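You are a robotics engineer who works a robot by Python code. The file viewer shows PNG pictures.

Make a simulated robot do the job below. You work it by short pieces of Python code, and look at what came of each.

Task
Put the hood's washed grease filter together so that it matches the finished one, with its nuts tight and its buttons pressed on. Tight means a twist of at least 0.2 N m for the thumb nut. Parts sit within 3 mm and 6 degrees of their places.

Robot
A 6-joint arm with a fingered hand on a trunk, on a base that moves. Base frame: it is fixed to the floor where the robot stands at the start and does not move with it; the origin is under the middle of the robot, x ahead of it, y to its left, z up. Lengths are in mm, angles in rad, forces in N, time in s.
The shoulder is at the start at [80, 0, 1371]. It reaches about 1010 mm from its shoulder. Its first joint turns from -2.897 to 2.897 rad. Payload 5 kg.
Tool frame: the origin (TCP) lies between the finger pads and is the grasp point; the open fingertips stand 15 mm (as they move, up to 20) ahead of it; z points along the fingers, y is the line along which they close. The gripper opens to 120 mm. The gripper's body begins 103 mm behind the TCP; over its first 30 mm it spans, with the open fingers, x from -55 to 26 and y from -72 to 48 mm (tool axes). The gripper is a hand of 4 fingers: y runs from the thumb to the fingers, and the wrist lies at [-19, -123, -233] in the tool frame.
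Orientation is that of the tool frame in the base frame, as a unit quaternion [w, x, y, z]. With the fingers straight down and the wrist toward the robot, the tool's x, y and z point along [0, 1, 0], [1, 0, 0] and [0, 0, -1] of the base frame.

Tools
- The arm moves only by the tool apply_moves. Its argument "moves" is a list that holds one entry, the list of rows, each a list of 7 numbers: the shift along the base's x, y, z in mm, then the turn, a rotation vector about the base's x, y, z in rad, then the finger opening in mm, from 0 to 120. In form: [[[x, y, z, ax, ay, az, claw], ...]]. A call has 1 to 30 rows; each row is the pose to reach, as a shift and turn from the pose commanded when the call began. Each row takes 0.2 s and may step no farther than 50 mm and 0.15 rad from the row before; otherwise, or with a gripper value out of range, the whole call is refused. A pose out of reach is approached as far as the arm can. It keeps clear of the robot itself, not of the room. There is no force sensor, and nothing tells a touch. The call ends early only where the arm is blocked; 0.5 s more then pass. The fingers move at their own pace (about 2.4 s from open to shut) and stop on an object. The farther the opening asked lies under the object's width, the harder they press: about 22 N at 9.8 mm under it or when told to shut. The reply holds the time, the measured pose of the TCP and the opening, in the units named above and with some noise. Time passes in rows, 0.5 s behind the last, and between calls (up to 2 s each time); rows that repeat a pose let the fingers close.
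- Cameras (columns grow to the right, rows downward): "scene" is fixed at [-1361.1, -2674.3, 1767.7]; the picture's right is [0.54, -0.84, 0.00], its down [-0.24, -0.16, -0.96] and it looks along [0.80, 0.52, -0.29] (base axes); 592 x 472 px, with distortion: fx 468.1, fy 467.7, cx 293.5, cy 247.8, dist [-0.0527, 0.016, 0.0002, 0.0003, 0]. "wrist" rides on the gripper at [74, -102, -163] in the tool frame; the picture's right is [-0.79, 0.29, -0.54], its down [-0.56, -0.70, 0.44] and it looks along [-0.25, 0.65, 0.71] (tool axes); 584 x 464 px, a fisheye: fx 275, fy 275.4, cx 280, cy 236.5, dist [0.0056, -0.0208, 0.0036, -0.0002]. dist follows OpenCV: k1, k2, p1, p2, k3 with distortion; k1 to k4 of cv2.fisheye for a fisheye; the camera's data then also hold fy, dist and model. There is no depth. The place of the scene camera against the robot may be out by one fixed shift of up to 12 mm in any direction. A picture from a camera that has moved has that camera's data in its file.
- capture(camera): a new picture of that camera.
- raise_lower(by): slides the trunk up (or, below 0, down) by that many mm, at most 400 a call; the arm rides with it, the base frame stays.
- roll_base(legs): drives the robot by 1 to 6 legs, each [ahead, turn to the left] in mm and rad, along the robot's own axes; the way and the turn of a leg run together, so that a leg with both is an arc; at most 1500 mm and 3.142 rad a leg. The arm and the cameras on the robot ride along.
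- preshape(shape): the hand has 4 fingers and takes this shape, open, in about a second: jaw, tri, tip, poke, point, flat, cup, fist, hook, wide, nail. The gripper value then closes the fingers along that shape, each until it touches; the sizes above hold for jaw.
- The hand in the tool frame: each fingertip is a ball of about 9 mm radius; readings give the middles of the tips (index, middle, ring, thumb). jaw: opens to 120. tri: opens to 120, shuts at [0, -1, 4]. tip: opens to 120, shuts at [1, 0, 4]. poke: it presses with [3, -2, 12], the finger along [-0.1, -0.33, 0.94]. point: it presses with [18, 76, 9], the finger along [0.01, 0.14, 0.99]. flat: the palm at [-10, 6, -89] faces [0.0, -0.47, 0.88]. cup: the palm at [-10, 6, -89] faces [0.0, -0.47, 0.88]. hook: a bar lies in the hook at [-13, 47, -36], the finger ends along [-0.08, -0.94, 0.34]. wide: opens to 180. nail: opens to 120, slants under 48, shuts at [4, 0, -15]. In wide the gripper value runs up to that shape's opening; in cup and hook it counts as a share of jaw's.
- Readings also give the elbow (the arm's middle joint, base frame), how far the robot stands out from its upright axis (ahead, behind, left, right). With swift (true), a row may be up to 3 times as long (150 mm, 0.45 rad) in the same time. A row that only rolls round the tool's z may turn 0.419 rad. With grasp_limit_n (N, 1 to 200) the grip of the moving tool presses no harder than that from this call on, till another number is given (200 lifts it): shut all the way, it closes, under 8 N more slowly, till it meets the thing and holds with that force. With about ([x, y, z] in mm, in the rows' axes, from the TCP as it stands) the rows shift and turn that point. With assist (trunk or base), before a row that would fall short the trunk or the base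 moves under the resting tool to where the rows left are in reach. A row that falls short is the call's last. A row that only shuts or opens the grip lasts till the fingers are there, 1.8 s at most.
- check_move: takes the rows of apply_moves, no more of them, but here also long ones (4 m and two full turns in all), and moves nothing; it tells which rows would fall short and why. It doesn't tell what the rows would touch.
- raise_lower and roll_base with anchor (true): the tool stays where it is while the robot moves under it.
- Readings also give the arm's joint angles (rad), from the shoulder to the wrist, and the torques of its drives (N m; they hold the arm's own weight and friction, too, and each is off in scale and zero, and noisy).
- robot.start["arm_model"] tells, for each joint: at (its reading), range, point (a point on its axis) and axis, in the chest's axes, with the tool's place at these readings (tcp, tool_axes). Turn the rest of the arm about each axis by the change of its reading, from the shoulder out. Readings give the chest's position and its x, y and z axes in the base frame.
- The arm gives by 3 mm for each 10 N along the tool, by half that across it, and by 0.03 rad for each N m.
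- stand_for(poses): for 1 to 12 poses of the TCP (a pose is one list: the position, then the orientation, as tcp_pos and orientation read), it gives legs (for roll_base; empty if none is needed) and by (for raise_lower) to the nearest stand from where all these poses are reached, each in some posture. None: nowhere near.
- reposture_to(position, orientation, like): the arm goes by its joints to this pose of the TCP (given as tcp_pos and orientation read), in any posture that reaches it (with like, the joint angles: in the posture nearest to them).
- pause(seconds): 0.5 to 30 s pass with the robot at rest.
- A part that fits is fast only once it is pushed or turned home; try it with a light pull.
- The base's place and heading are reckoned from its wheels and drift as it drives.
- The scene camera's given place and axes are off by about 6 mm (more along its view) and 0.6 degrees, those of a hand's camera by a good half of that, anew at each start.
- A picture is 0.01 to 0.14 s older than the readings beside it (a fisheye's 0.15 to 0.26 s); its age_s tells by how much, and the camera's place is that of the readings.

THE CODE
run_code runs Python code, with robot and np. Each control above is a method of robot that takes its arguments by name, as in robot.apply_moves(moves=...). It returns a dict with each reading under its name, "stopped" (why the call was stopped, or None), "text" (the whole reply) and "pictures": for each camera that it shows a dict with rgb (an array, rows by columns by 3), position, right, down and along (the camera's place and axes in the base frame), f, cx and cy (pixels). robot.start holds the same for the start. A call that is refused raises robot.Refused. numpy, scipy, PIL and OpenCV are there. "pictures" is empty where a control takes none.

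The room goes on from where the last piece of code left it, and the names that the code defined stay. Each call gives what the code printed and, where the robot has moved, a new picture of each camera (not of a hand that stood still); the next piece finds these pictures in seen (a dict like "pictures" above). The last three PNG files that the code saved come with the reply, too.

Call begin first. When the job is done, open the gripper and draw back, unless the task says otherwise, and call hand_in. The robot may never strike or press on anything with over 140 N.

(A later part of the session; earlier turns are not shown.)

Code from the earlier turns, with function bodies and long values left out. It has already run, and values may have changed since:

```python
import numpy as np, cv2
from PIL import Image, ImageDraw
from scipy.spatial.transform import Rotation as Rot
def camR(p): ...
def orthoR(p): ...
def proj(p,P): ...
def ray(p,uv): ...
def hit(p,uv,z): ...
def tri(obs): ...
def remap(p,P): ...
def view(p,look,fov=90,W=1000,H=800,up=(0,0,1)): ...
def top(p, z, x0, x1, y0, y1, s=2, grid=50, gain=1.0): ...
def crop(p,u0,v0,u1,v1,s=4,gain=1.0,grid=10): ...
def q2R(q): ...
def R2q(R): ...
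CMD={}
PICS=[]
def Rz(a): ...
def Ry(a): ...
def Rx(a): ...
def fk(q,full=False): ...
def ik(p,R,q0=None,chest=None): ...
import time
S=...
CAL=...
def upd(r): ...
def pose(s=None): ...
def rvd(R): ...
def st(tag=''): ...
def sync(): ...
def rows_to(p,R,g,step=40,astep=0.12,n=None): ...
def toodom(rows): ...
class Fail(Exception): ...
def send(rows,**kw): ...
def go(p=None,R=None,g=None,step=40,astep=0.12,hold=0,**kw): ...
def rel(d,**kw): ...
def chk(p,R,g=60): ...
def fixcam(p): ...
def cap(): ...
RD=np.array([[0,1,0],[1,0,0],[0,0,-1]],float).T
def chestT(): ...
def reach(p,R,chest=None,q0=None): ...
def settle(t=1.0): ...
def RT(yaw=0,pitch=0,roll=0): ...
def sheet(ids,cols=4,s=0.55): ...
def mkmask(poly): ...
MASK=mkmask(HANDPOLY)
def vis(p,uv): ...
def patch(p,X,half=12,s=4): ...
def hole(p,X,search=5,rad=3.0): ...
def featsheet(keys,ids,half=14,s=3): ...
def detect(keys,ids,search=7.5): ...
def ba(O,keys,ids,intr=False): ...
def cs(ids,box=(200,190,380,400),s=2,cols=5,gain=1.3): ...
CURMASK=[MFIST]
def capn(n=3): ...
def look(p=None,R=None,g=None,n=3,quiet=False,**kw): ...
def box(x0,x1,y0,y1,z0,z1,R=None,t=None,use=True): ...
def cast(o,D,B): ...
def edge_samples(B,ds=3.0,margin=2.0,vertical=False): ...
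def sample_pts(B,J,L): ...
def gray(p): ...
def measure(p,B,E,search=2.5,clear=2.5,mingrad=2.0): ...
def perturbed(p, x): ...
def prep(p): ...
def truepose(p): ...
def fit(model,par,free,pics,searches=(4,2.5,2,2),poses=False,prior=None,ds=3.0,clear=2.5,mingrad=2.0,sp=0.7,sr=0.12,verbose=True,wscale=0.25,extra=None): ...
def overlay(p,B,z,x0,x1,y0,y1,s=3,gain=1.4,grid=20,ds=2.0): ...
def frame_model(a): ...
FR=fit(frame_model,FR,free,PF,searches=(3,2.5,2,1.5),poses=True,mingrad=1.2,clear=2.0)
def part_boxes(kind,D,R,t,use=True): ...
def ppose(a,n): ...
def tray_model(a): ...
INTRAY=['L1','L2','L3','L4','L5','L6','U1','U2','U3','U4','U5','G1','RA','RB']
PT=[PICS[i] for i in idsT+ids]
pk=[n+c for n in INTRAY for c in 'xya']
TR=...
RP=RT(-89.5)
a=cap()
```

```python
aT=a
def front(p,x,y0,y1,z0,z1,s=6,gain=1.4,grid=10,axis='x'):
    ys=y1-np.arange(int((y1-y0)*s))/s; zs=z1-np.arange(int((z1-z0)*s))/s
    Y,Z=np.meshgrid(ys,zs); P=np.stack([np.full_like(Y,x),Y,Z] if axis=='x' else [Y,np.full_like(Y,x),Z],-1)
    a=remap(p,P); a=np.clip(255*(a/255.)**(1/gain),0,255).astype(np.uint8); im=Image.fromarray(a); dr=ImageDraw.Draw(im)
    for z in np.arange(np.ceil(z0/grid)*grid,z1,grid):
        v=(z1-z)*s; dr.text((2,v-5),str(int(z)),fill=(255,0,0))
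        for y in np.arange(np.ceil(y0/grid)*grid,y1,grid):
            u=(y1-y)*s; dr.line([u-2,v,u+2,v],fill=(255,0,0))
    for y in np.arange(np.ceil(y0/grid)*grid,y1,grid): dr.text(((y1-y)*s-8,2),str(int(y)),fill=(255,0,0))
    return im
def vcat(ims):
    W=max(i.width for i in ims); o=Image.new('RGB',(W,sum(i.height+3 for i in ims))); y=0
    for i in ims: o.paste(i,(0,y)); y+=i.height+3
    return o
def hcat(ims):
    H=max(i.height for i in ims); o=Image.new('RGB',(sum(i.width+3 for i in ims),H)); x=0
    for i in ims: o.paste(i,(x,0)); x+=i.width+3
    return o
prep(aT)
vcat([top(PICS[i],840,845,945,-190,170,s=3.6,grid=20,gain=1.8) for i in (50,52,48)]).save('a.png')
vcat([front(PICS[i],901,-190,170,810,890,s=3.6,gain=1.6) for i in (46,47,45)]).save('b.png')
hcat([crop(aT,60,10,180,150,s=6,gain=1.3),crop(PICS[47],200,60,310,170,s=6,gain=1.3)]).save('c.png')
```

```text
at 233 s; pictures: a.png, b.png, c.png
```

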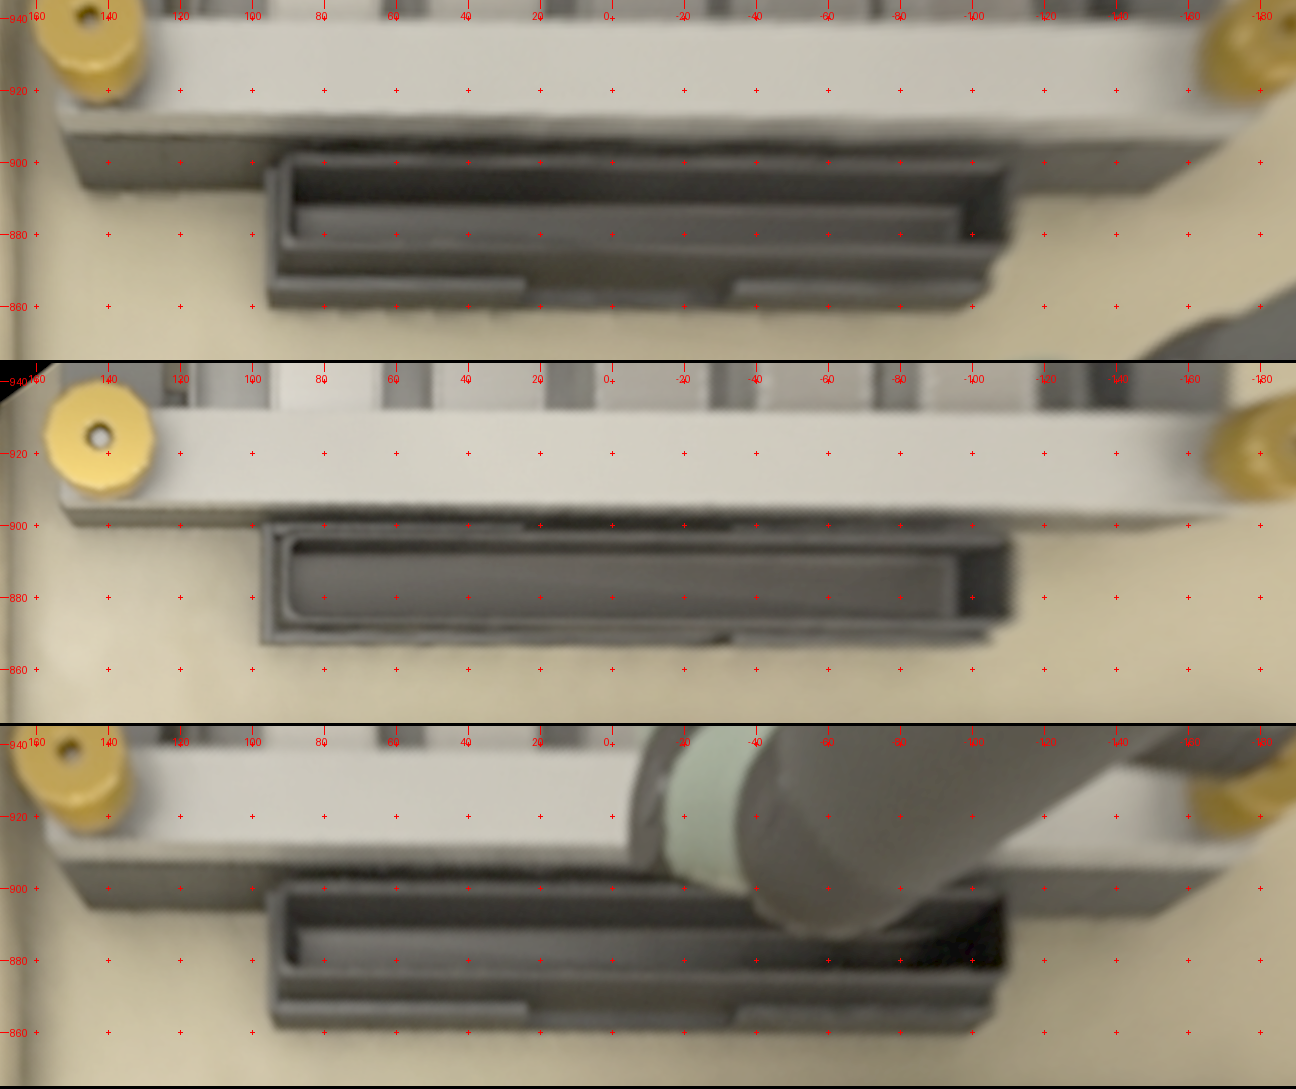

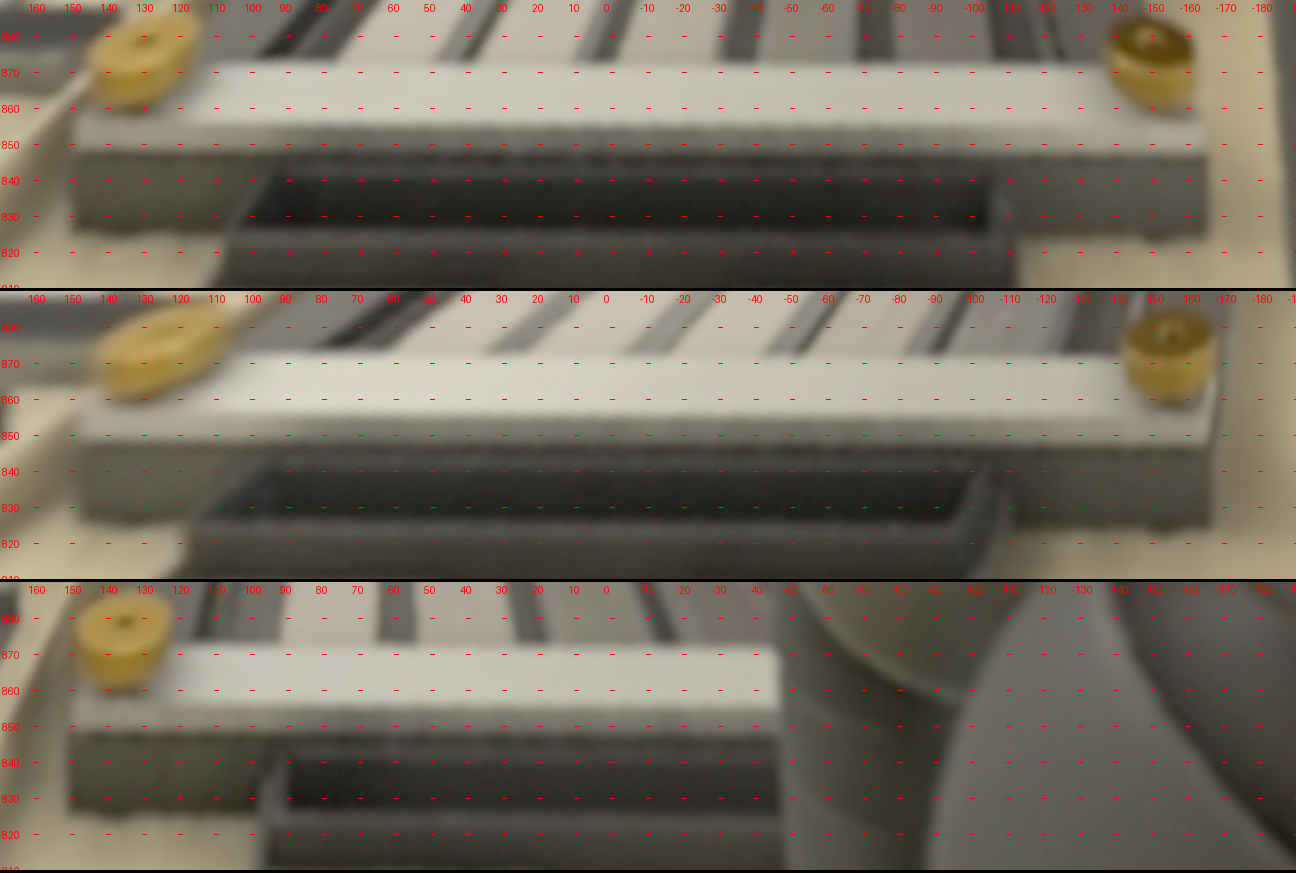

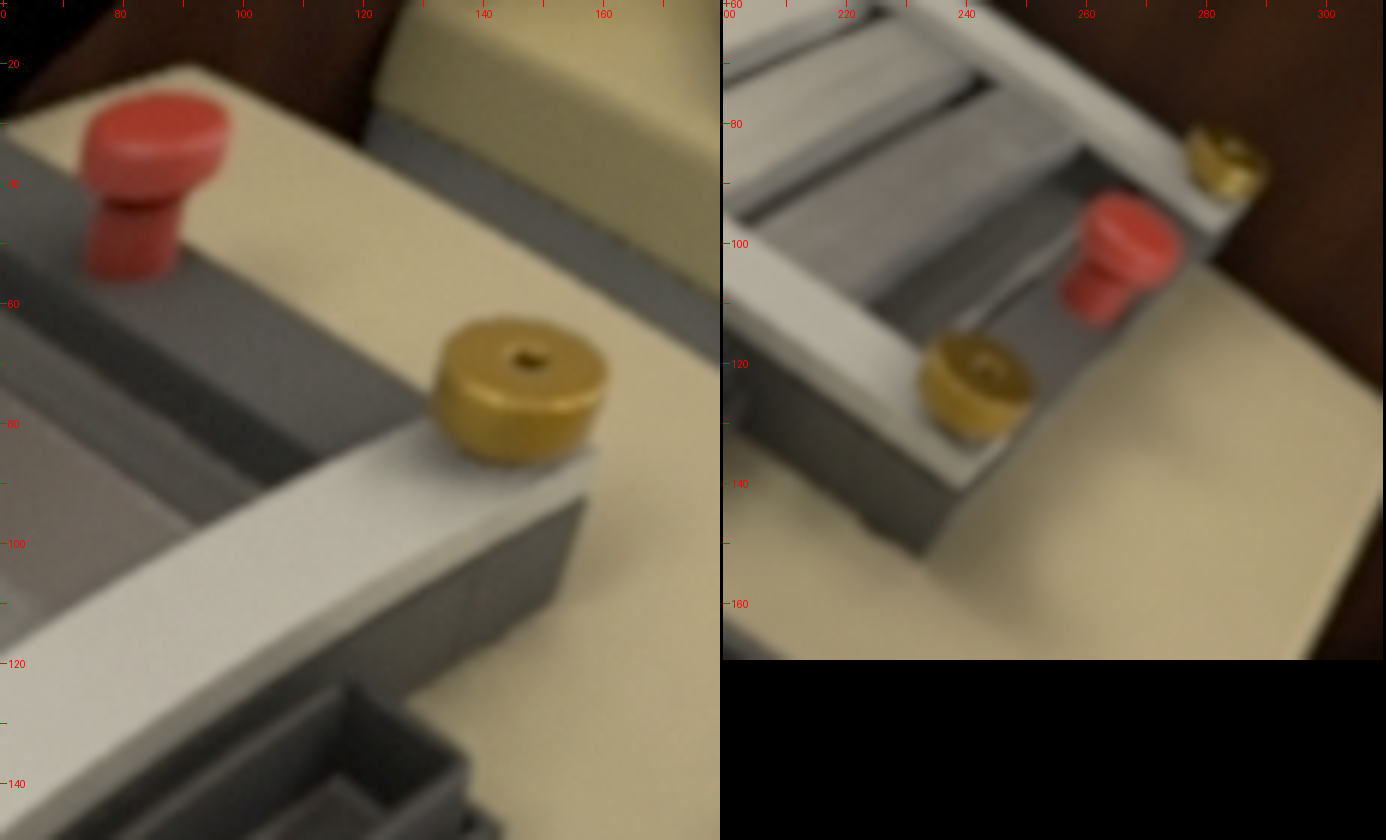

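```python
def fin_model(a):
    B=frame_model(a); R=Rz(a['yaw']); t=np.array([a['x'],a['y'],a['z']])
    for s in(-1,1): B+=part_boxes('R',a,R,t+R@[s*a['Rx'],0,a['Rz']])
    for k in range(-2,3): B+=part_boxes('U',a,R@Rz(90),t+R@[0,44*k,a['Uz']])
    for k in range(6): B+=part_boxes('L',a,R@Rz(90),t+R@[0,44*(k-2.5),a['hl']],use=False)
    B+=part_boxes('G',a,R,t+R@[-a['Gx'],a['Gy'],a['Gz']])
    return B
FN=dict(FR); FN.update({k:TR[k] for k in ('Lw','Ll','Lh','Uw','Ul','Uh','th','Gw','Gl','Gh','Gt','Rw','Rl','Rh')})
FN.update(x=1012,y=-7,z=825,yaw=0,Rx=98,Rz=22.2,Rh=8,Uz=10.2,Uh=12,Gx=126,Gy=0,Gz=3,gt=0.001,g0=112,g1=141,gw=102)
PN=[PICS[i] for i in (45,46,47,48,49,50,51,52,53,54)]+[aT]
aT['mask']=MASK
FN=fit(fin_model,FN,['x','y','z','yaw'],PN,searches=(4,3,2),ds=4)
FN=fit(fin_model,FN,['x','y','z','yaw','ht','Rx','Rz','Rh','Rw','Rl','Uz','Gx','Gy','Gz','Gw','Gl','Gh','g0','g1','gw','gh','gf'],PN,searches=(2.5,2,2,1.5),ds=4,clear=2.0,mingrad=1.2,prior=dict(Gh=0.5,Gz=2,gf=2,g0=2))
vcat([overlay(PICS[i],fin_model(FN),840,845,945,-190,170,s=3.6,grid=20,gain=1.8) for i in (50,52,48)]).save('a.png')
overlay(PICS[50],fin_model(FN),850,845,1150,-190,170,s=3.6,grid=20,gain=1.5).save('b.png')
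```

```text
n [1147, 1775, 1662, 1263, 2037, 2203, 1171, 1986, 161, 596, 480] mad 0.56 x=1011.5(0.1) y=-7.5(0.0) z=825.0(0.0) yaw=-0.4(0.0)
n [1322, 2012, 1972, 1345, 2255, 2286, 1261, 1951, 201, 794, 634] mad 0.37 x=1012.0(0.1) y=-7.5(0.0) z=822.9(0.2) yaw=-0.3(0.0) ht=21.2(0.2) Rx=97.9(0.1) Rz=24.5(0.2) Rh=7.5(0.2) Rw=24.7(0.1) Rl=316.9(0.8) Uz=12.4(0.2) Gx=126.8(4.5) Gy=-0.3(0.3) Gz=5.0(0.6) Gw=24.3(8.9) Gl=193.8(0.7) Gh=20.4(0.5) g0=113.1(0.3) g1=145.0(0.1) gw=99.7(0.4) gh=16.2(0.2) gf=7.4(0.5)
at 233 s; pictures: a.png, b.png
```

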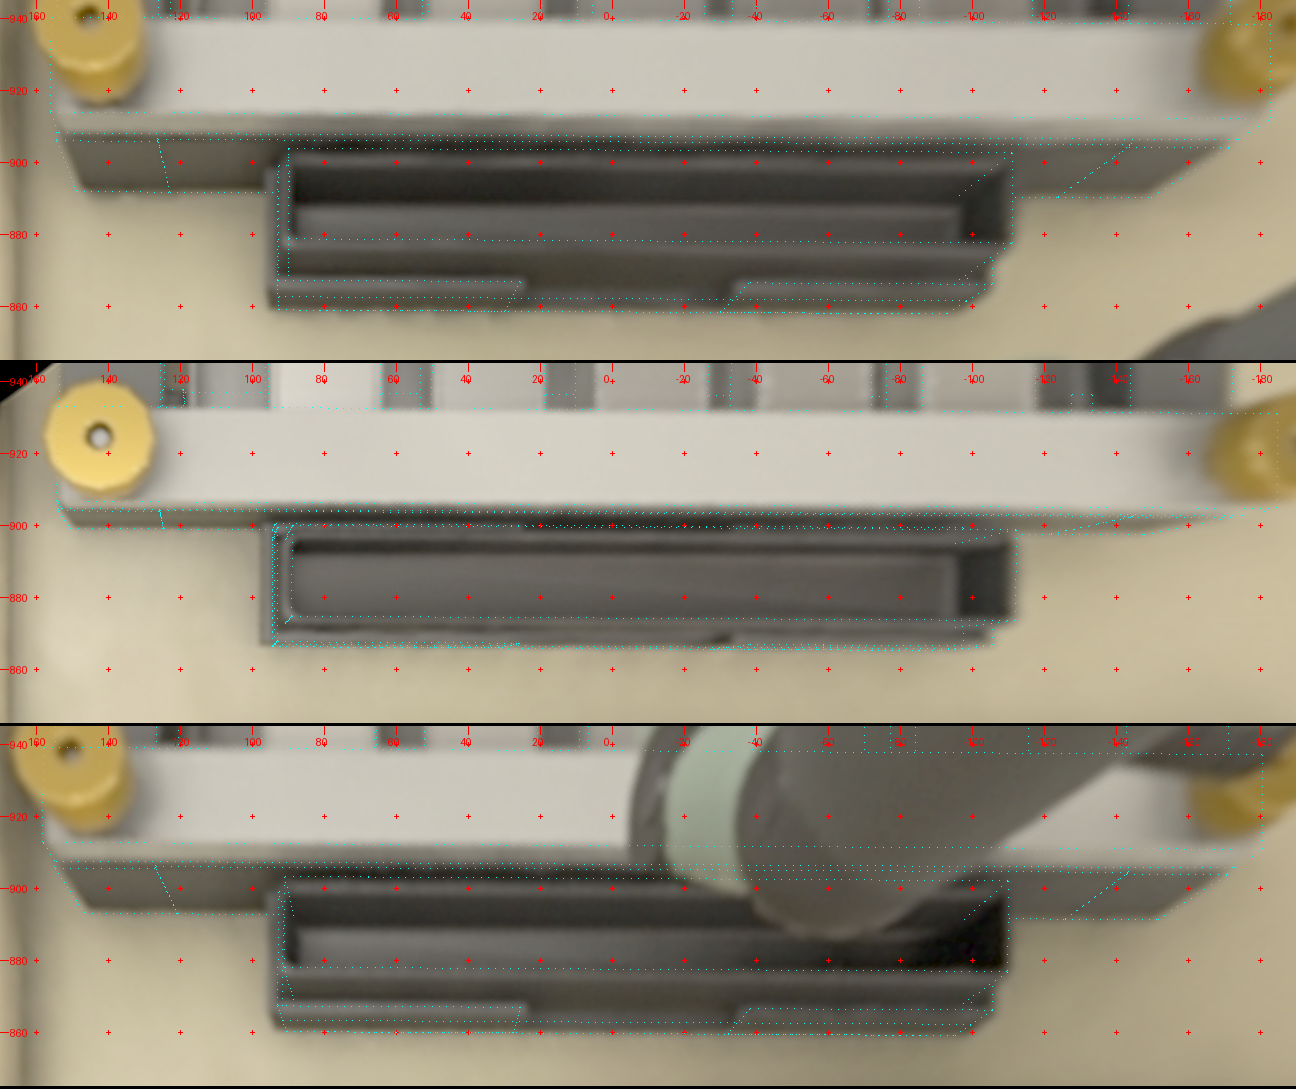

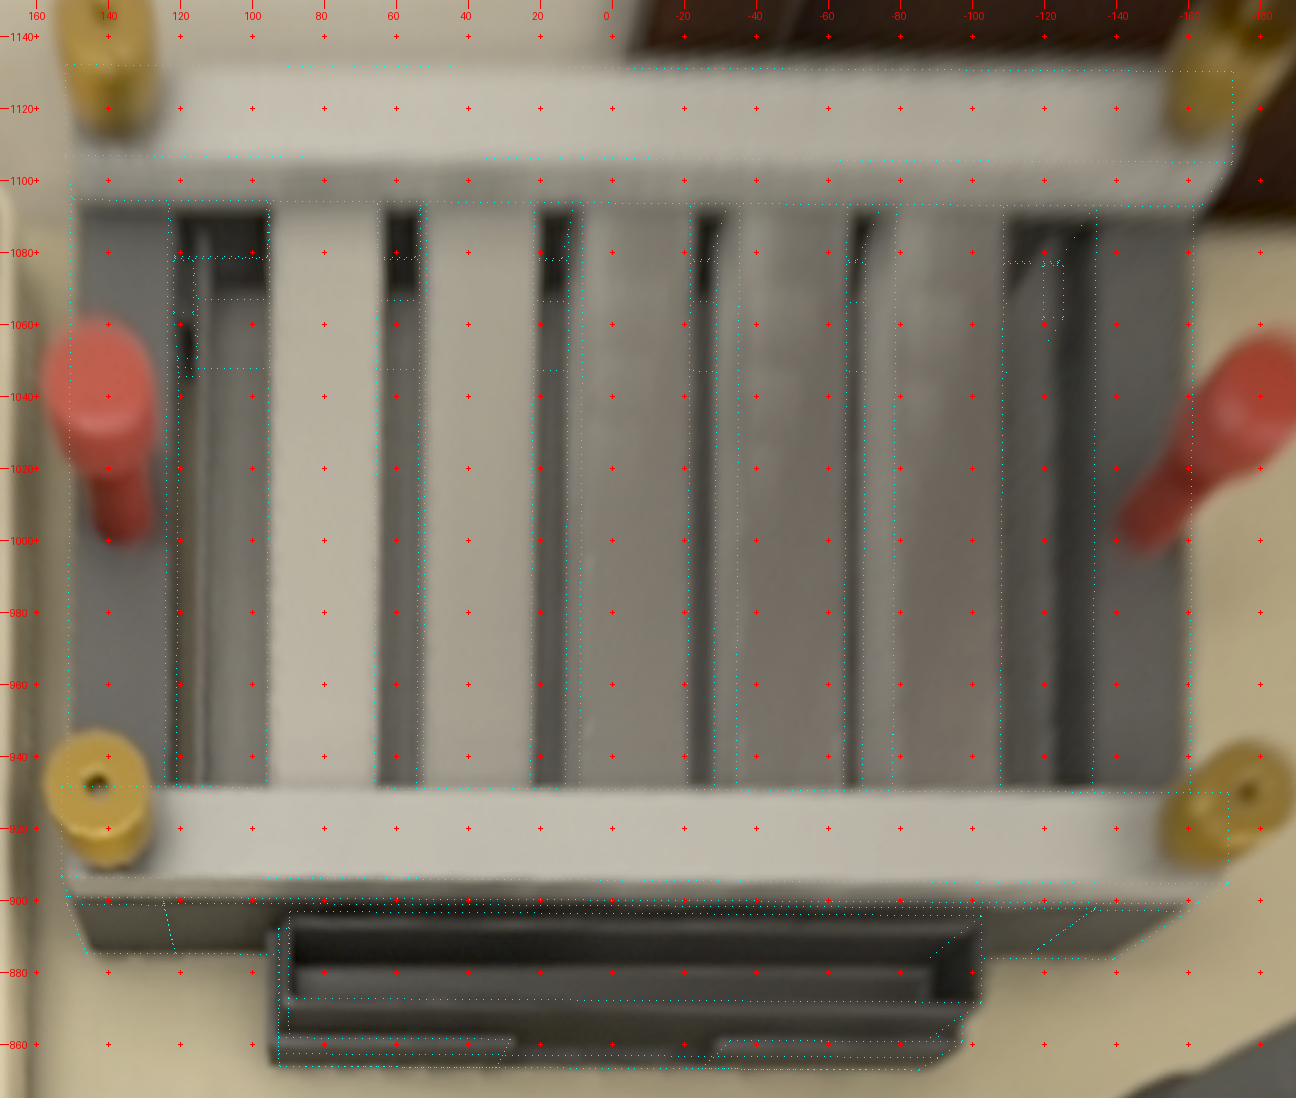

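```python
TRIPOLY=np.array([(248,330),(252,310),(270,303),(290,303),(280,288),(260,272),(262,250),(285,222),(305,195),(345,165),(385,160),(450,195),(520,228),(584,218),(584,464),(492,464),(470,392),(440,378),(400,312),(345,358),(300,360),(262,348)],np.int32)
MTRI=mkmask(TRIPOLY); CURMASK[0]=MTRI
PLACED=[]   # (kind,R,t) of parts seated in the frame
def world_model(held=None,fin=True,tray=False):
    B=frame_model(FR)
    for kind,R,t in PLACED: B+=part_boxes(kind,TR,R,t,use=False)
    if fin: B+=[b if i in(0,) else (b[0],b[1],b[2],False) for i,b in enumerate(frame_model(FN))][:0]+[b for b in fin_model(FN)[len(frame_model(FN)):][:2]]
    if tray: B+=tray_model(TR)
    if held is not None: B+=[(b[0],b[1]+1.0,b[2],False) for b in held]
    return B
def locate(p,held=None,tray=False,verbose=False):
    p['dx']=np.zeros(6); prep(p); B=world_model(held,tray=tray)
    fit(lambda a:B,{},[],[p],searches=(2.5,1.5),poses=True,mingrad=1.5,clear=2.0,verbose=verbose,wscale=0.3)
    return truepose(p)
t0=time.time()
for d in [(0,0,0),(0,1,0),(0,1,0),(0,-1,0),(0,-1,0),(1,0,0),(-1,0,0),(0,0,-1),(0,0,-1),(0,0,-4),(0,0.5,0),(0,-0.5,0)]:
    rel(d); settle(0.5); a=capn(2); tp,tR=locate(a); mp,mR=pose()
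    print(d,'true-cmd',(tp-CMD['p']).round(2),rvd(tR@CMD['R'].T).round(2),'meas-true',(mp-tp).round(2),rvd(mR@tR.T).round(2),len(fit.last[3][0]))
print(time.time()-t0)
```

```text
(0, 0, 0) true-cmd [-1.81 -0.96  1.08] [ 0.19  0.1  -0.04] meas-true [0.66 0.49 0.52] [-0.09  0.03  0.03] 983
(0, 1, 0) true-cmd [-1.72  0.76  2.44] [0.16 0.13 0.03] meas-true [-0.3  -0.74 -0.14] [-0.06  0.   -0.04] 996
(0, 1, 0) true-cmd [-1.68 -0.27  2.52] [0.16 0.13 0.03] meas-true [-0.31 -0.8  -0.12] [-0.07  0.   -0.04] 995
(0, -1, 0) true-cmd [-1.75  0.82  2.57] [0.16 0.13 0.03] meas-true [-0.27 -0.8  -0.17] [-0.07 -0.   -0.04] 1005
(0, -1, 0) true-cmd [-2.04  0.21  2.02] [ 0.15  0.16 -0.01] meas-true [ 0.64 -0.02 -0.32] [-0.05 -0.03  0.  ] 990
(1, 0, 0) true-cmd [-2.37 -0.99  3.04] [ 0.19  0.12 -0.01] meas-true [-0.57  0.33 -1.04] [-0.09  0.01  0.  ] 953
(-1, 0, 0) true-cmd [-1.6  -1.39 -0.48] [0.08 0.12 0.05] meas-true [-0.4   0.92 -0.32] [ 0.01  0.02 -0.06] 992
(0, 0, -1) true-cmd [-1.31 -0.2   1.08] [0.14 0.18 0.02] meas-true [-0.66 -0.36 -0.08] [-0.05 -0.05 -0.03] 981
(0, 0, -1) true-cmd [-1.32 -0.22  2.05] [0.15 0.19 0.03] meas-true [-0.65 -0.34 -0.05] [-0.06 -0.05 -0.04] 985
(0, 0, -4) true-cmd [-1.69  1.05  0.6 ] [0.15 0.12 0.05] meas-true [-0.19 -0.4   0.7 ] [-0.06  0.01 -0.06] 985
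(0, 0.5, 0) true-cmd [-4.54 -1.68  2.57] [ 0.09  0.05 -0.07] meas-true [ 0.6   1.06 -0.97] [0.   0.08 0.06] 990
(0, -0.5, 0) true-cmd [-1.06 -0.63  1.71] [ 0.12  0.15 -0.11] meas-true [ 0.34  0.43 -0.01] [-0.03 -0.01  0.1 ] 967
49.61342787742615
at 244 s; pictures: scene, wrist
```

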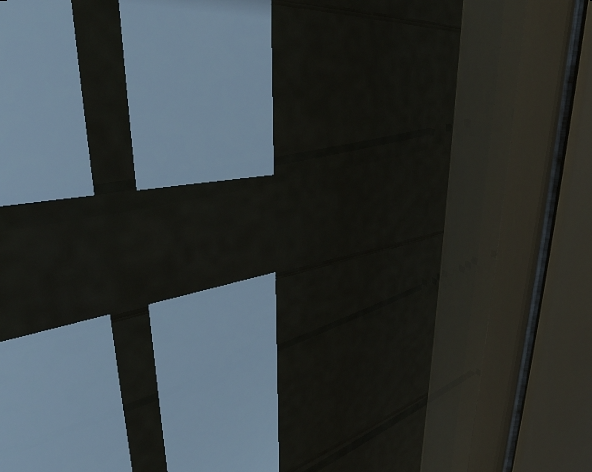

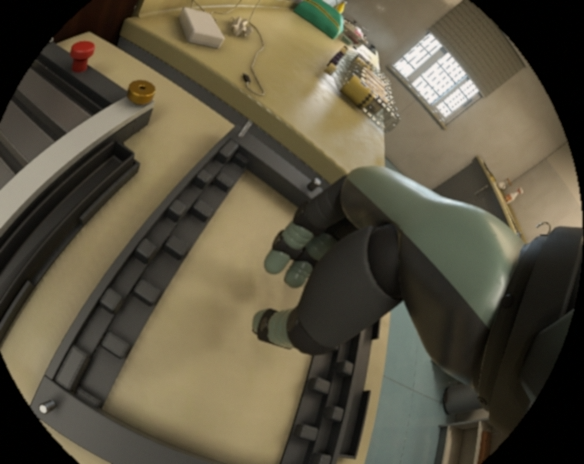

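```python
def rep(tag):
    a=capn(1); tp,tR=locate(a); mp,mR=pose()
    print(tag,'true',tp.round(2),'true-cmd',(tp-CMD['p']).round(2),rvd(tR@RP.T).round(2),'meas-true',(mp-tp).round(2),S['joint angles'],chestT()[0].round(1))
rep('start')
for by in (3,3,-3,-3,-1,-1,2,10,-10):
    upd(robot.raise_lower(by=by)); CMD['p']=CMD['p']+[0,0,by]; settle(0.5); rep('trunk %d'%by)
for i in range(4):
    rel((0,0,0)); settle(0.5); rep('zero')
```

```text
start true [714.94 -70.63 855.7 ] true-cmd [-1.06 -0.63  1.7 ] [ 0.12  0.14 -0.11] meas-true [0.34 0.43 0.  ] [0.504, 0.206, 0.0, 1.616, -0.559, -1.494, 1.023] [ 207.7  265.1 1433.3]
trunk 3 true [715.27 -71.7  858.94] true-cmd [-0.73 -1.7   1.94] [ 0.14  0.06 -0.02] meas-true [-0.66  0.72 -0.04] [0.504, 0.208, 0.0, 1.623, -0.557, -1.501, 1.018] [ 207.7  265.1 1433.3]
trunk 3 true [714.36 -71.08 860.82] true-cmd [-1.64 -1.08  0.82] [0.14 0.16 0.02] meas-true [-0.9   0.63  0.38] [0.504, 0.206, 0.0, 1.621, -0.559, -1.497, 1.019] [ 208.2  265.8 1436.8]
trunk -3 true [713.5  -70.29 858.46] true-cmd [-2.5  -0.29  1.46] [ 0.14  0.13 -0.11] meas-true [0.68 0.21 0.74] [0.504, 0.204, 0.0, 1.614, -0.559, -1.491, 1.025] [ 208.4  265.7 1436.8]
trunk -3 true [714.6  -70.99 855.47] true-cmd [-1.4  -0.99  1.47] [ 0.16  0.12 -0.03] meas-true [-0.17 -0.38  0.43] [0.504, 0.204, 0.0, 1.616, -0.559, -1.492, 1.023] [ 208.7  266.1 1433.4]
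trunk -1 true [712.97 -71.45 854.1 ] true-cmd [-3.03 -1.45  1.1 ] [ 0.15  0.1  -0.07] meas-true [ 0.26  0.17 -0.2 ] [0.506, 0.204, 0.0, 1.613, -0.559, -1.489, 1.025] [ 208.6  266.1 1433.4]
trunk -1 true [713.01 -71.7  853.86] true-cmd [-2.99 -1.7   1.86] [ 0.16  0.09 -0.07] meas-true [ 0.29  0.23 -0.26] [0.506, 0.206, 0.0, 1.62, -0.557, -1.496, 1.019] [ 208.2  266.7 1429.4]
trunk 2 true [715.45 -71.82 855.31] true-cmd [-0.55 -1.82  1.31] [ 0.18  0.12 -0.07] meas-true [-0.93 -0.06 -0.21] [0.506, 0.206, 0.0, 1.625, -0.557, -1.501, 1.018] [ 208.1  266.7 1429.4]
trunk 10 true [715.19 -71.68 865.86] true-cmd [-0.81 -1.68  1.86] [0.17 0.14 0.05] meas-true [-0.23  0.93  0.04] [0.506, 0.208, 0.0, 1.621, -0.557, -1.497, 1.018] [ 208.5  266.2 1439.8]
trunk -10 true [714.26 -69.74 854.15] true-cmd [-1.74  0.26  0.15] [ 0.2   0.11 -0.06] meas-true [ 0.51 -0.23  0.45] [0.504, 0.204, 0.0, 1.614, -0.559, -1.492, 1.025] [ 208.9  265.6 1433.6]
zero true [714.38 -69.81 853.91] true-cmd [-1.62  0.19 -0.09] [ 0.2   0.13 -0.06] meas-true [ 0.3  -0.2   0.79] [0.504, 0.204, 0.0, 1.616, -0.559, -1.492, 1.025] [ 208.7  265.7 1433.6]
zero true [714.37 -69.8  853.97] true-cmd [-1.63  0.2  -0.03] [ 0.2   0.13 -0.06] meas-true [ 0.31 -0.2   0.73] [0.504, 0.204, 0.0, 1.616, -0.559, -1.492, 1.025] [ 208.7  265.6 1433.6]
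zero true [714.37 -69.82 853.96] true-cmd [-1.63  0.18 -0.04] [ 0.2   0.12 -0.06] meas-true [ 0.31 -0.18  0.74] [0.504, 0.204, 0.0, 1.616, -0.559, -1.492, 1.025] [ 208.7  265.6 1433.6]
zero true [714.37 -69.8  853.96] true-cmd [-1.63  0.2  -0.04] [ 0.2   0.12 -0.06] meas-true [ 0.31 -0.2   0.74] [0.504, 0.204, 0.0, 1.616, -0.559, -1.492, 1.025] [ 208.7  265.6 1433.6]
at 258 s; pictures: scene, wrist
```

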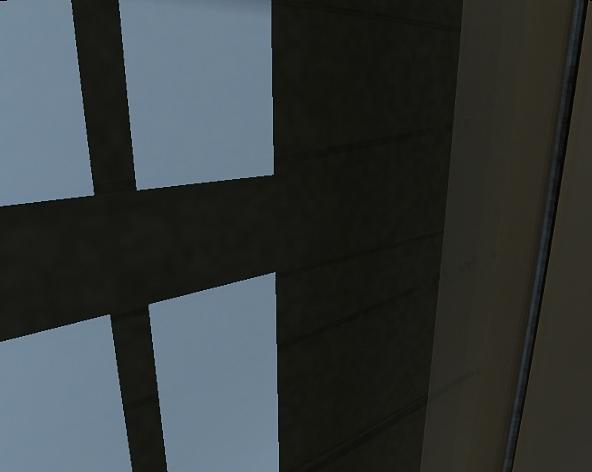

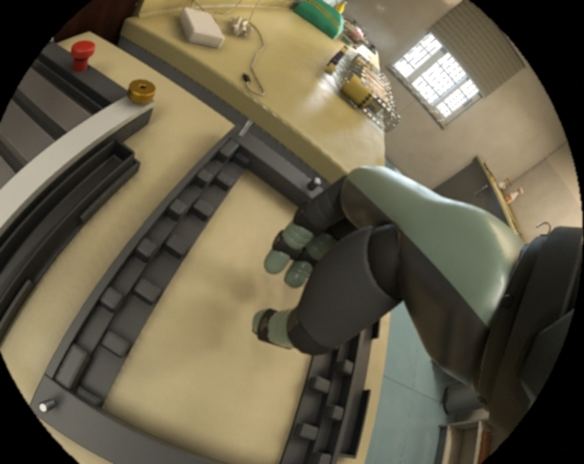

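```python
go([716,-70,900])
a=look([690,-150,900],RD); locate(a,verbose=True)
b=look([690,-40,900],RD); locate(b,verbose=True)
vcat([top(q,836,560,620,-190,50,s=5.5,grid=10,gain=1.8) for q in (a,b,PICS[53])]).save('a.png')
```

```text
pic 91 t 263.2 tcp [ 687.6 -150.7  900.7] err [-2.4 -0.7  0.7] rerr [-0.1  0.1  0. ] gap 31.1 J [ 1.02  0.37  0.    1.52  0.53 -1.51 -0.94]
n [1604] mad 0.28 
pic 92 t 265.8 tcp [686.8 -39.8 898.7] err [-3.2  0.2 -1.3] rerr [-0.1  0.1  0. ] gap 31.1 J [ 0.89  0.15  0.    1.82  0.48 -1.52 -0.78]
n [1373] mad 0.33
at 266 s; pictures: scene, wrist, a.png
```

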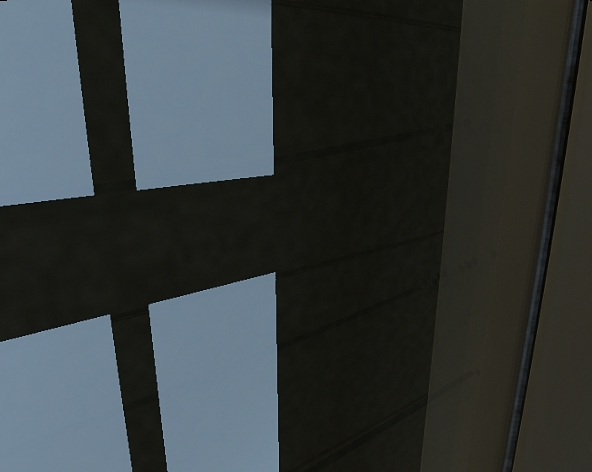

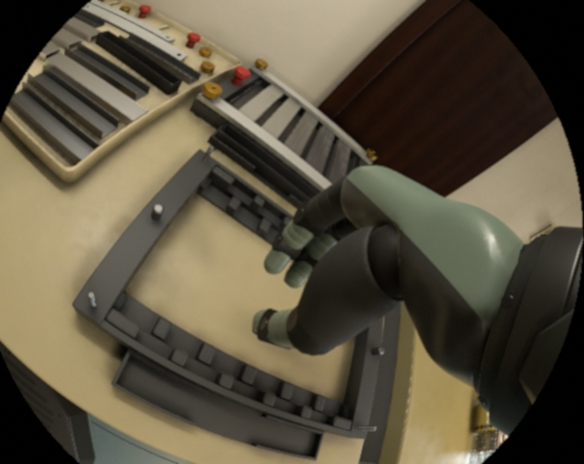

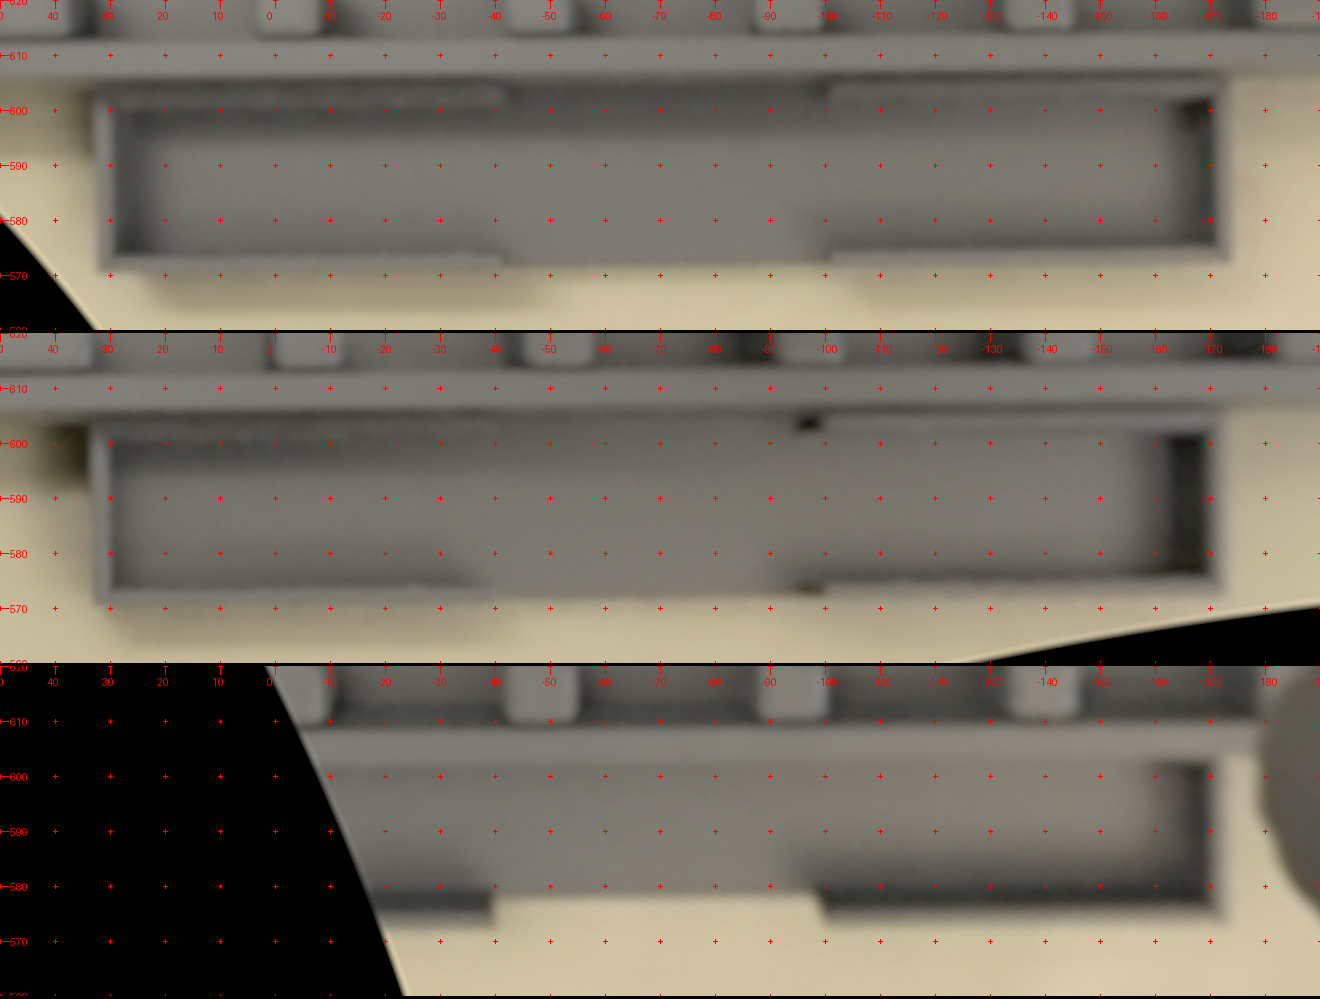

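```python
Ms=[];ts=[]
for p in PICS[4:]:
    s=p['S']; Rt=q2R(s['orientation']); Ms.append(Rot.from_matrix(orthoR(p['raw'])@Rt)); ts.append(Rt.T@(np.asarray(p['raw']['position'])-s['tcp_pos']))
M0=Rot.concatenate(Ms).mean().as_matrix(); t0_=np.mean(ts,0); print(t0_,np.std(ts,0),M0)
open('/workdir/h7.py','w').write('''
def camT():
    return CAL['dR']@M0, t0_+M0.T@CAL['dt']     # rows = camera axes in tool frame; position in tool frame
def truepose(p):
    M,t=camT(); R=orthoR(p).T@M
    return np.asarray(p['position'])-R@t,R
def toolpic(p):
    M,t=camT(); q={k:p[k] for k in('f','fy','cx','cy','dist','rgb','mask')}
    q['position']=t; q['right'],q['down'],q['along']=M; q['base0']=None
    return q
HELD={}
def held_boxes(tp,tR,use=False):
    if not HELD: return None
    return part_boxes(HELD['kind'],TR,tR@HELD['R'],tp+tR@HELD['t'],use=use)
def see(tray=False,n=2,wait=0.7,verbose=False):
    settle(wait); p=capn(n); prep(p); tp,tR=truepose(p)
    tp,tR=locate(p,held_boxes(tp,tR),tray=tray,verbose=verbose); p['n']=len(fit.last[3][0])
    return p,tp,tR
def servo(P,R,tol=(0.8,0.8,0.8),rtol=0.35,tray=False,tries=8,step=20,verbose=True,first=True):
    # bring the true tool pose to (P,R); OFF is the running mean of true minus commanded
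    P=np.asarray(P,float)
    for i in range(tries):
        if first or i>0: go(P-OFF['p'],Rot.from_rotvec(-OFF['r']).as_matrix()@R,step=step)
        p,tp,tR=see(tray); e=tp-P; er=rvd(tR@R.T)
        o=tp-CMD['p']; orr=Rot.from_matrix(tR@CMD['R'].T).as_rotvec()
        if verbose: print('  servo pic',p['id'],'n',p['n'],'err',e.round(1),er.round(2))
        OFF['p']=OFF['p']+0.6*(o-OFF['p']); OFF['r']=OFF['r']+0.6*(orr-OFF['r'])
        if np.all(np.abs(e)<=tol) and np.all(np.abs(er)<=rtol): return p,tp,tR
    print('  servo: not within tolerance'); return p,tp,tR
def heldfit(pics,prior=dict(x=1.5,y=2,z=0.7,a=1.0,rx=0.4,ry=2.0),searches=(3,2,1.5),update=True):
    H0=(HELD['R'].copy(),HELD['t'].copy())
    def pose_(a): return H0[0]@Rz(a['a'])@Rx(a['rx'])@Ry(a['ry']),H0[1]+H0[0]@np.array([a['x'],a['y'],a['z']])
    def m(a): return part_boxes(HELD['kind'],TR,*pose_(a))
    a=fit(m,dict(x=0,y=0,z=0,a=0,rx=0,ry=0),list(prior),[toolpic(p) for p in pics],searches=searches,prior=prior,clear=2.0,ds=2.0,wscale=0.15)
    if update: HELD['R'],HELD['t']=pose_(a)
    return a
def rawover(p,B,box_=(0,0,584,464),s=2,gain=1.3,ds=2.0):
    im=crop(p,*box_,s=s,gain=gain,grid=0); dr=ImageDraw.Draw(im)
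    E=edge_samples([(c,h,R,True) for c,h,R,u in B],ds,0.3,True); P=sample_pts(B,E[0],E[1]); o=np.asarray(p['position'],float)
    d=P-o; dist=np.linalg.norm(d,axis=1); tt=cast(o,d/dist[:,None],B)[0]; uv=proj(p,P[tt>dist-0.2])
    for u,v in uv: dr.point(((u-box_[0]+.5)*s,(v-box_[1]+.5)*s),fill=(0,255,255))
    return im
def showheld(p,box_=(100,150,420,440),s=3):
    return rawover(toolpic(p),part_boxes(HELD['kind'],TR,HELD['R'],HELD['t']),box_,s)
def tips(): return [S['fingertips'][i] for i in (0,1,3)]
''')
exec(open('/workdir/h7.py').read())
OFF=dict(p=np.array([-1.5,0,0.5]),r=np.zeros(3))
TR.update(L3x=861,L1a=-0.5,L6a=-0.4,L2x=777,L5a=-0.4,Rh=7.5,RAz=833.6,RBz=830.5)
print(reach([588,-70,857],RT(0.5)), reach([916,291,850],RT(-4.9)))
go([750,100,930],RD); go(g=36,hold=1)
RG=RT(TR['G1a']); PG=np.array([TR['G1x'],TR['G1y'],850.0])
go(PG+[0,0,70],RG)
p,tp,tR=servo(PG+[0,0,25],RG,tol=(1.5,1.5,1.5),tray=True)
print(tips(),S['finger_gap'])
rawover(p,tray_model(TR)).save('a.png')
```

```text
[  73.471 -102.254 -163.496] [0.691 0.706 0.788] [[-0.789  0.288 -0.543]
 [-0.56  -0.7    0.443]
 [-0.252  0.653  0.714]]
{'q': array([ 1.13,  0.06,  0.  ,  1.81,  0.57, -1.55, -1.04]), 'err': 0.0, 'margin': 0.46, 'elbow': array([ 316.,  211., 1029.]), 'wrist': array([ 465.,  -91., 1090.])} {'q': array([-0.01,  0.31,  0.  ,  1.44, -0.08, -1.11,  0.13]), 'err': 0.0, 'margin': 0.89, 'elbow': array([ 451.,  272., 1058.]), 'wrist': array([ 792.,  282., 1083.])}
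  servo pic 93 n 4661 err [-0.  -0.2 -0.6] [0.06 0.52 0.35]
  servo pic 94 n 4678 err [-1.  -0.  -0.1] [ 0.07  0.54 -0.15]
  servo pic 95 n 4680 err [-0.4 -0.2 -0.1] [-0.23  0.13 -0.14]
[[11.6, 27.1, 5.2], [-10.8, 27.1, 5.4], [-0.5, -28.3, 3.9]] 35.7
at 274 s; pictures: scene, wrist, a.png
```

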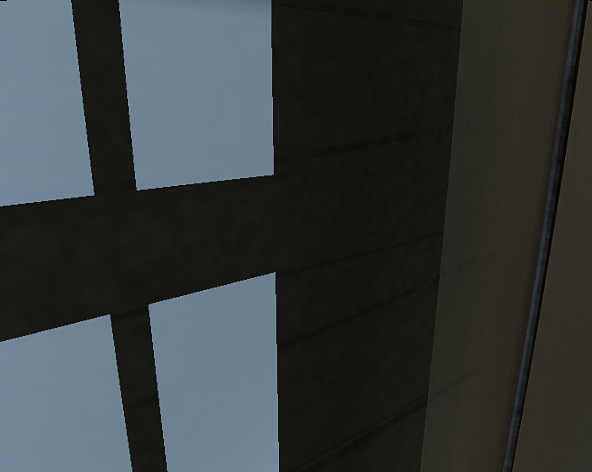

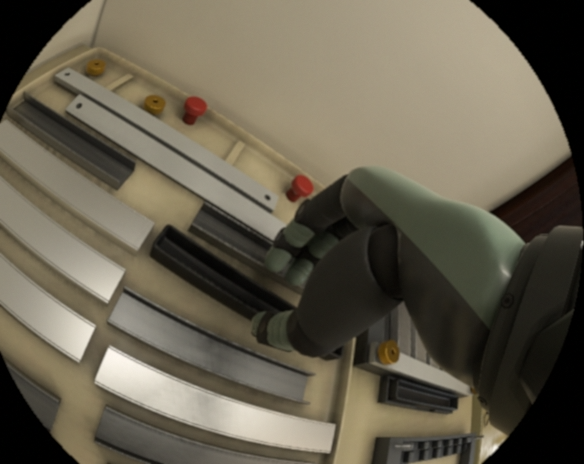

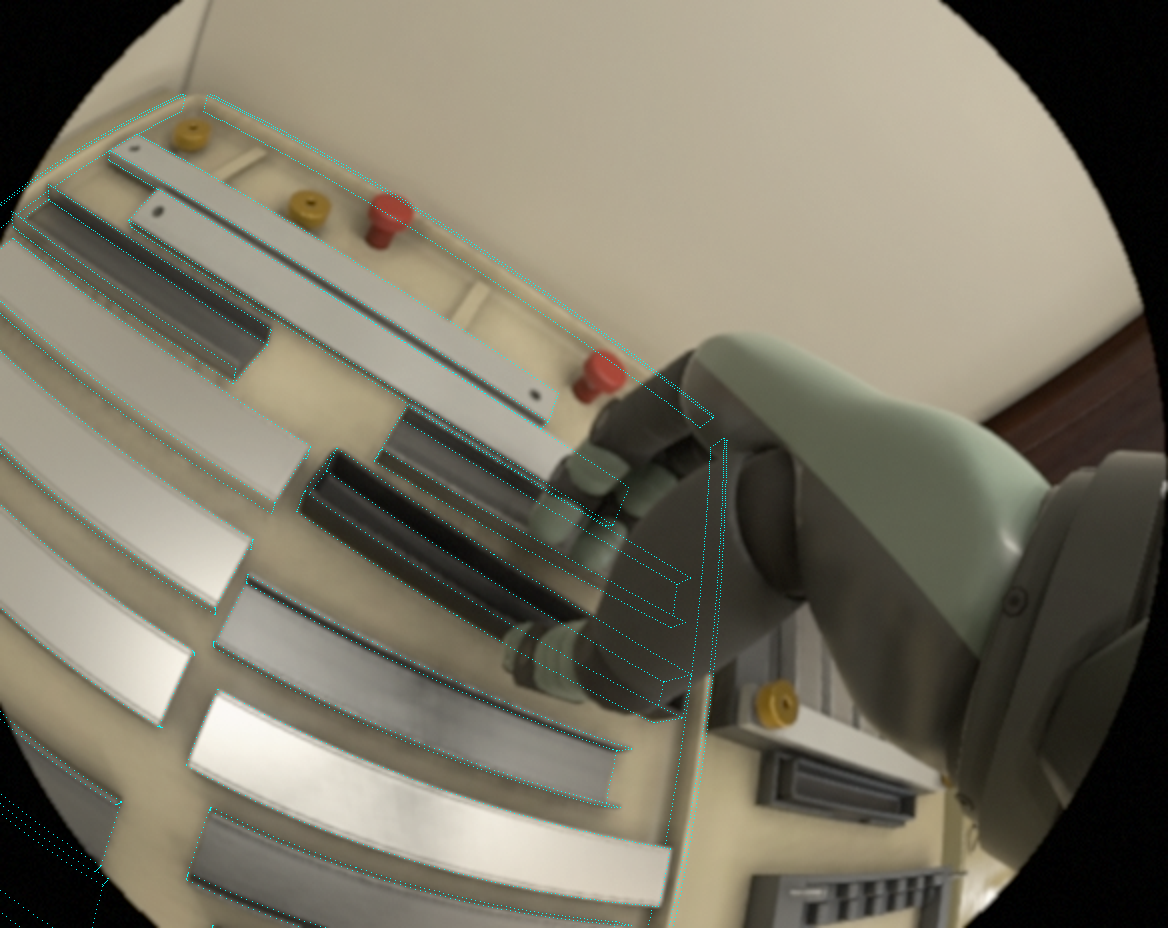

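```python
go(g=33,hold=1)
p,tp,tR=servo(PG,RG,tol=(1.2,1.0,0.8),rtol=0.6,tray=True,step=10)
print(tips())
go(g=0,hold=3,grasp_limit_n=12); 
p,tp,tR=see(True); print(S['finger_gap'],tips(),tp)
def attach(name,tp,tR):
    R,t=ppose(TR,name); HELD.clear(); HELD.update(kind=name[0],name=name,R=tR.T@R,t=tR.T@(t-tp)); INTRAY.remove(name)
attach('G1',tp,tR); print(HELD)
rel([0,0,8],step=4); p1,_,_=see(True); print(S['finger_gap'],tips())
rel([0,0,40],step=10); p2,_,_=see(True); print(S['finger_gap'],tips())
hcat([showheld(p,s=2),showheld(p2,s=2)]).save('a.png')
```

```text
servo pic 96 n 4365 err [ 0.3 -0.2  1.2] [ 0.16 -0.19 -0.14]
  servo pic 97 n 4388 err [-0.5  0.4  0.1] [ 0.15 -0.2  -0.14]
[[11.7, 26.5, 4.2], [-10.6, 25.8, 5.6], [-0.2, -26.6, 2.5]]
22.5 [[10.3, 19.3, 4.9], [-12.3, 18.5, 5.4], [0.7, -21.7, 2.6]] [915.505 291.224 850.107]
{'kind': 'G', 'name': 'G1', 'R': array([[ 0.002,  1.   ,  0.003],
       [ 1.   , -0.002,  0.003],
       [ 0.003,  0.003, -1.   ]]), 't': array([-0.455,  0.414, 22.083])}
22.5 [[10.3, 19.3, 4.9], [-12.3, 18.5, 5.4], [0.7, -21.7, 2.6]]
22.5 [[10.3, 19.3, 4.9], [-12.3, 18.5, 5.4], [0.7, -21.7, 2.6]]
at 283 s; pictures: scene, wrist, a.png
```

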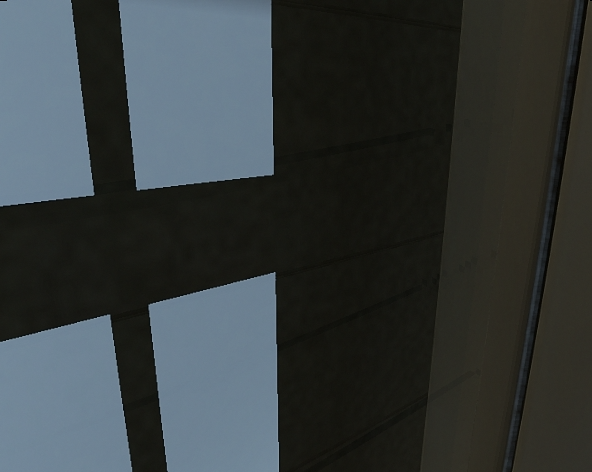

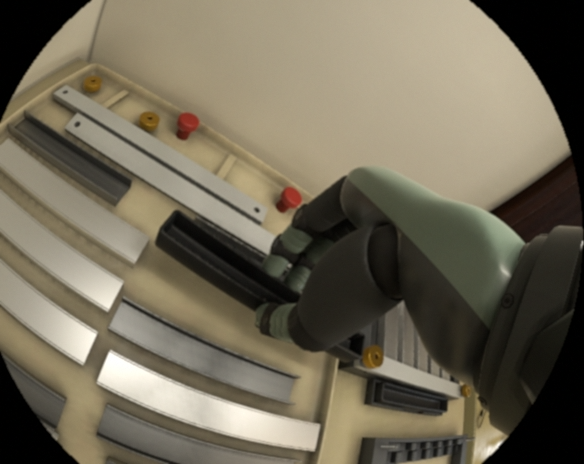

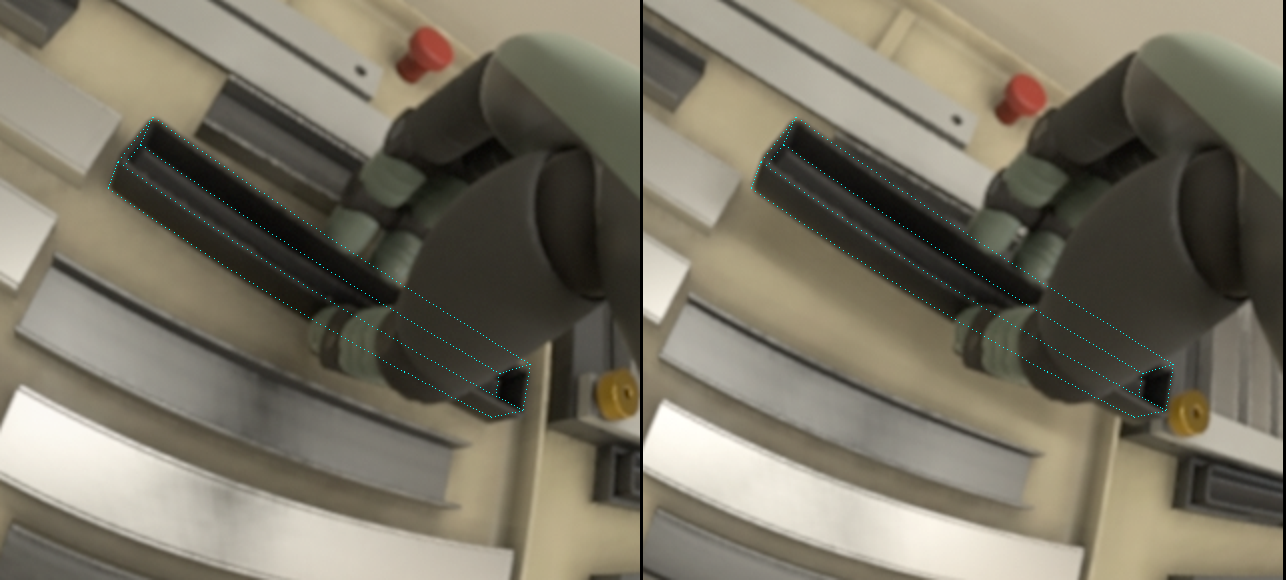

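```python
TRIPOLY=np.array([(249,330),(253,308),(268,300),(292,300),(282,288),(260,272),(262,250),(285,222),(305,195),(345,165),(385,160),(450,195),(520,228),(584,218),(584,464),(492,464),(470,392),(440,378),(400,305),(360,330),(330,352),(300,355),(262,346)],np.int32)
MTRI=mkmask(TRIPOLY); CURMASK[0]=MTRI
go([916,291,925],step=20); go([720,130,925],RT(0.5),step=30)
p3,_,_=see(True)
go([600,-70,900],step=30); p4,tp,tR=see()
for q in (p1,p2): q['mask']=MTRI
a=heldfit([p1,p2,p3,p4]); print(HELD)
def toolfor(R,t):
    tR=R@HELD['R'].T; return t-tR@HELD['t'],tR
def partpose(tp,tR): return tR@HELD['R'],tp+tR@HELD['t']
hcat([showheld(p3,s=2),showheld(p4,s=2)]).save('a.png')
print(toolfor(Rz(FR['yaw']),np.array([587.8,-70.4,835])))
```

```text
n [676, 672, 550, 428] mad 0.57 x=-2.1(0.2) y=0.5(0.2) z=0.3(0.4) a=-0.7(0.2) rx=-0.1(0.3) ry=0.5(0.4)
{'kind': 'G', 'name': 'G1', 'R': array([[-0.01 ,  1.   ,  0.006],
       [ 1.   ,  0.01 ,  0.011],
       [ 0.011,  0.006, -1.   ]]), 't': array([ 0.019, -1.643, 21.765])}
(array([589.197, -70.513, 856.782]), array([[-0.019,  1.   ,  0.011],
       [ 1.   ,  0.019,  0.006],
       [ 0.006,  0.011, -1.   ]]))
at 290 s; pictures: scene, wrist, a.png
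```

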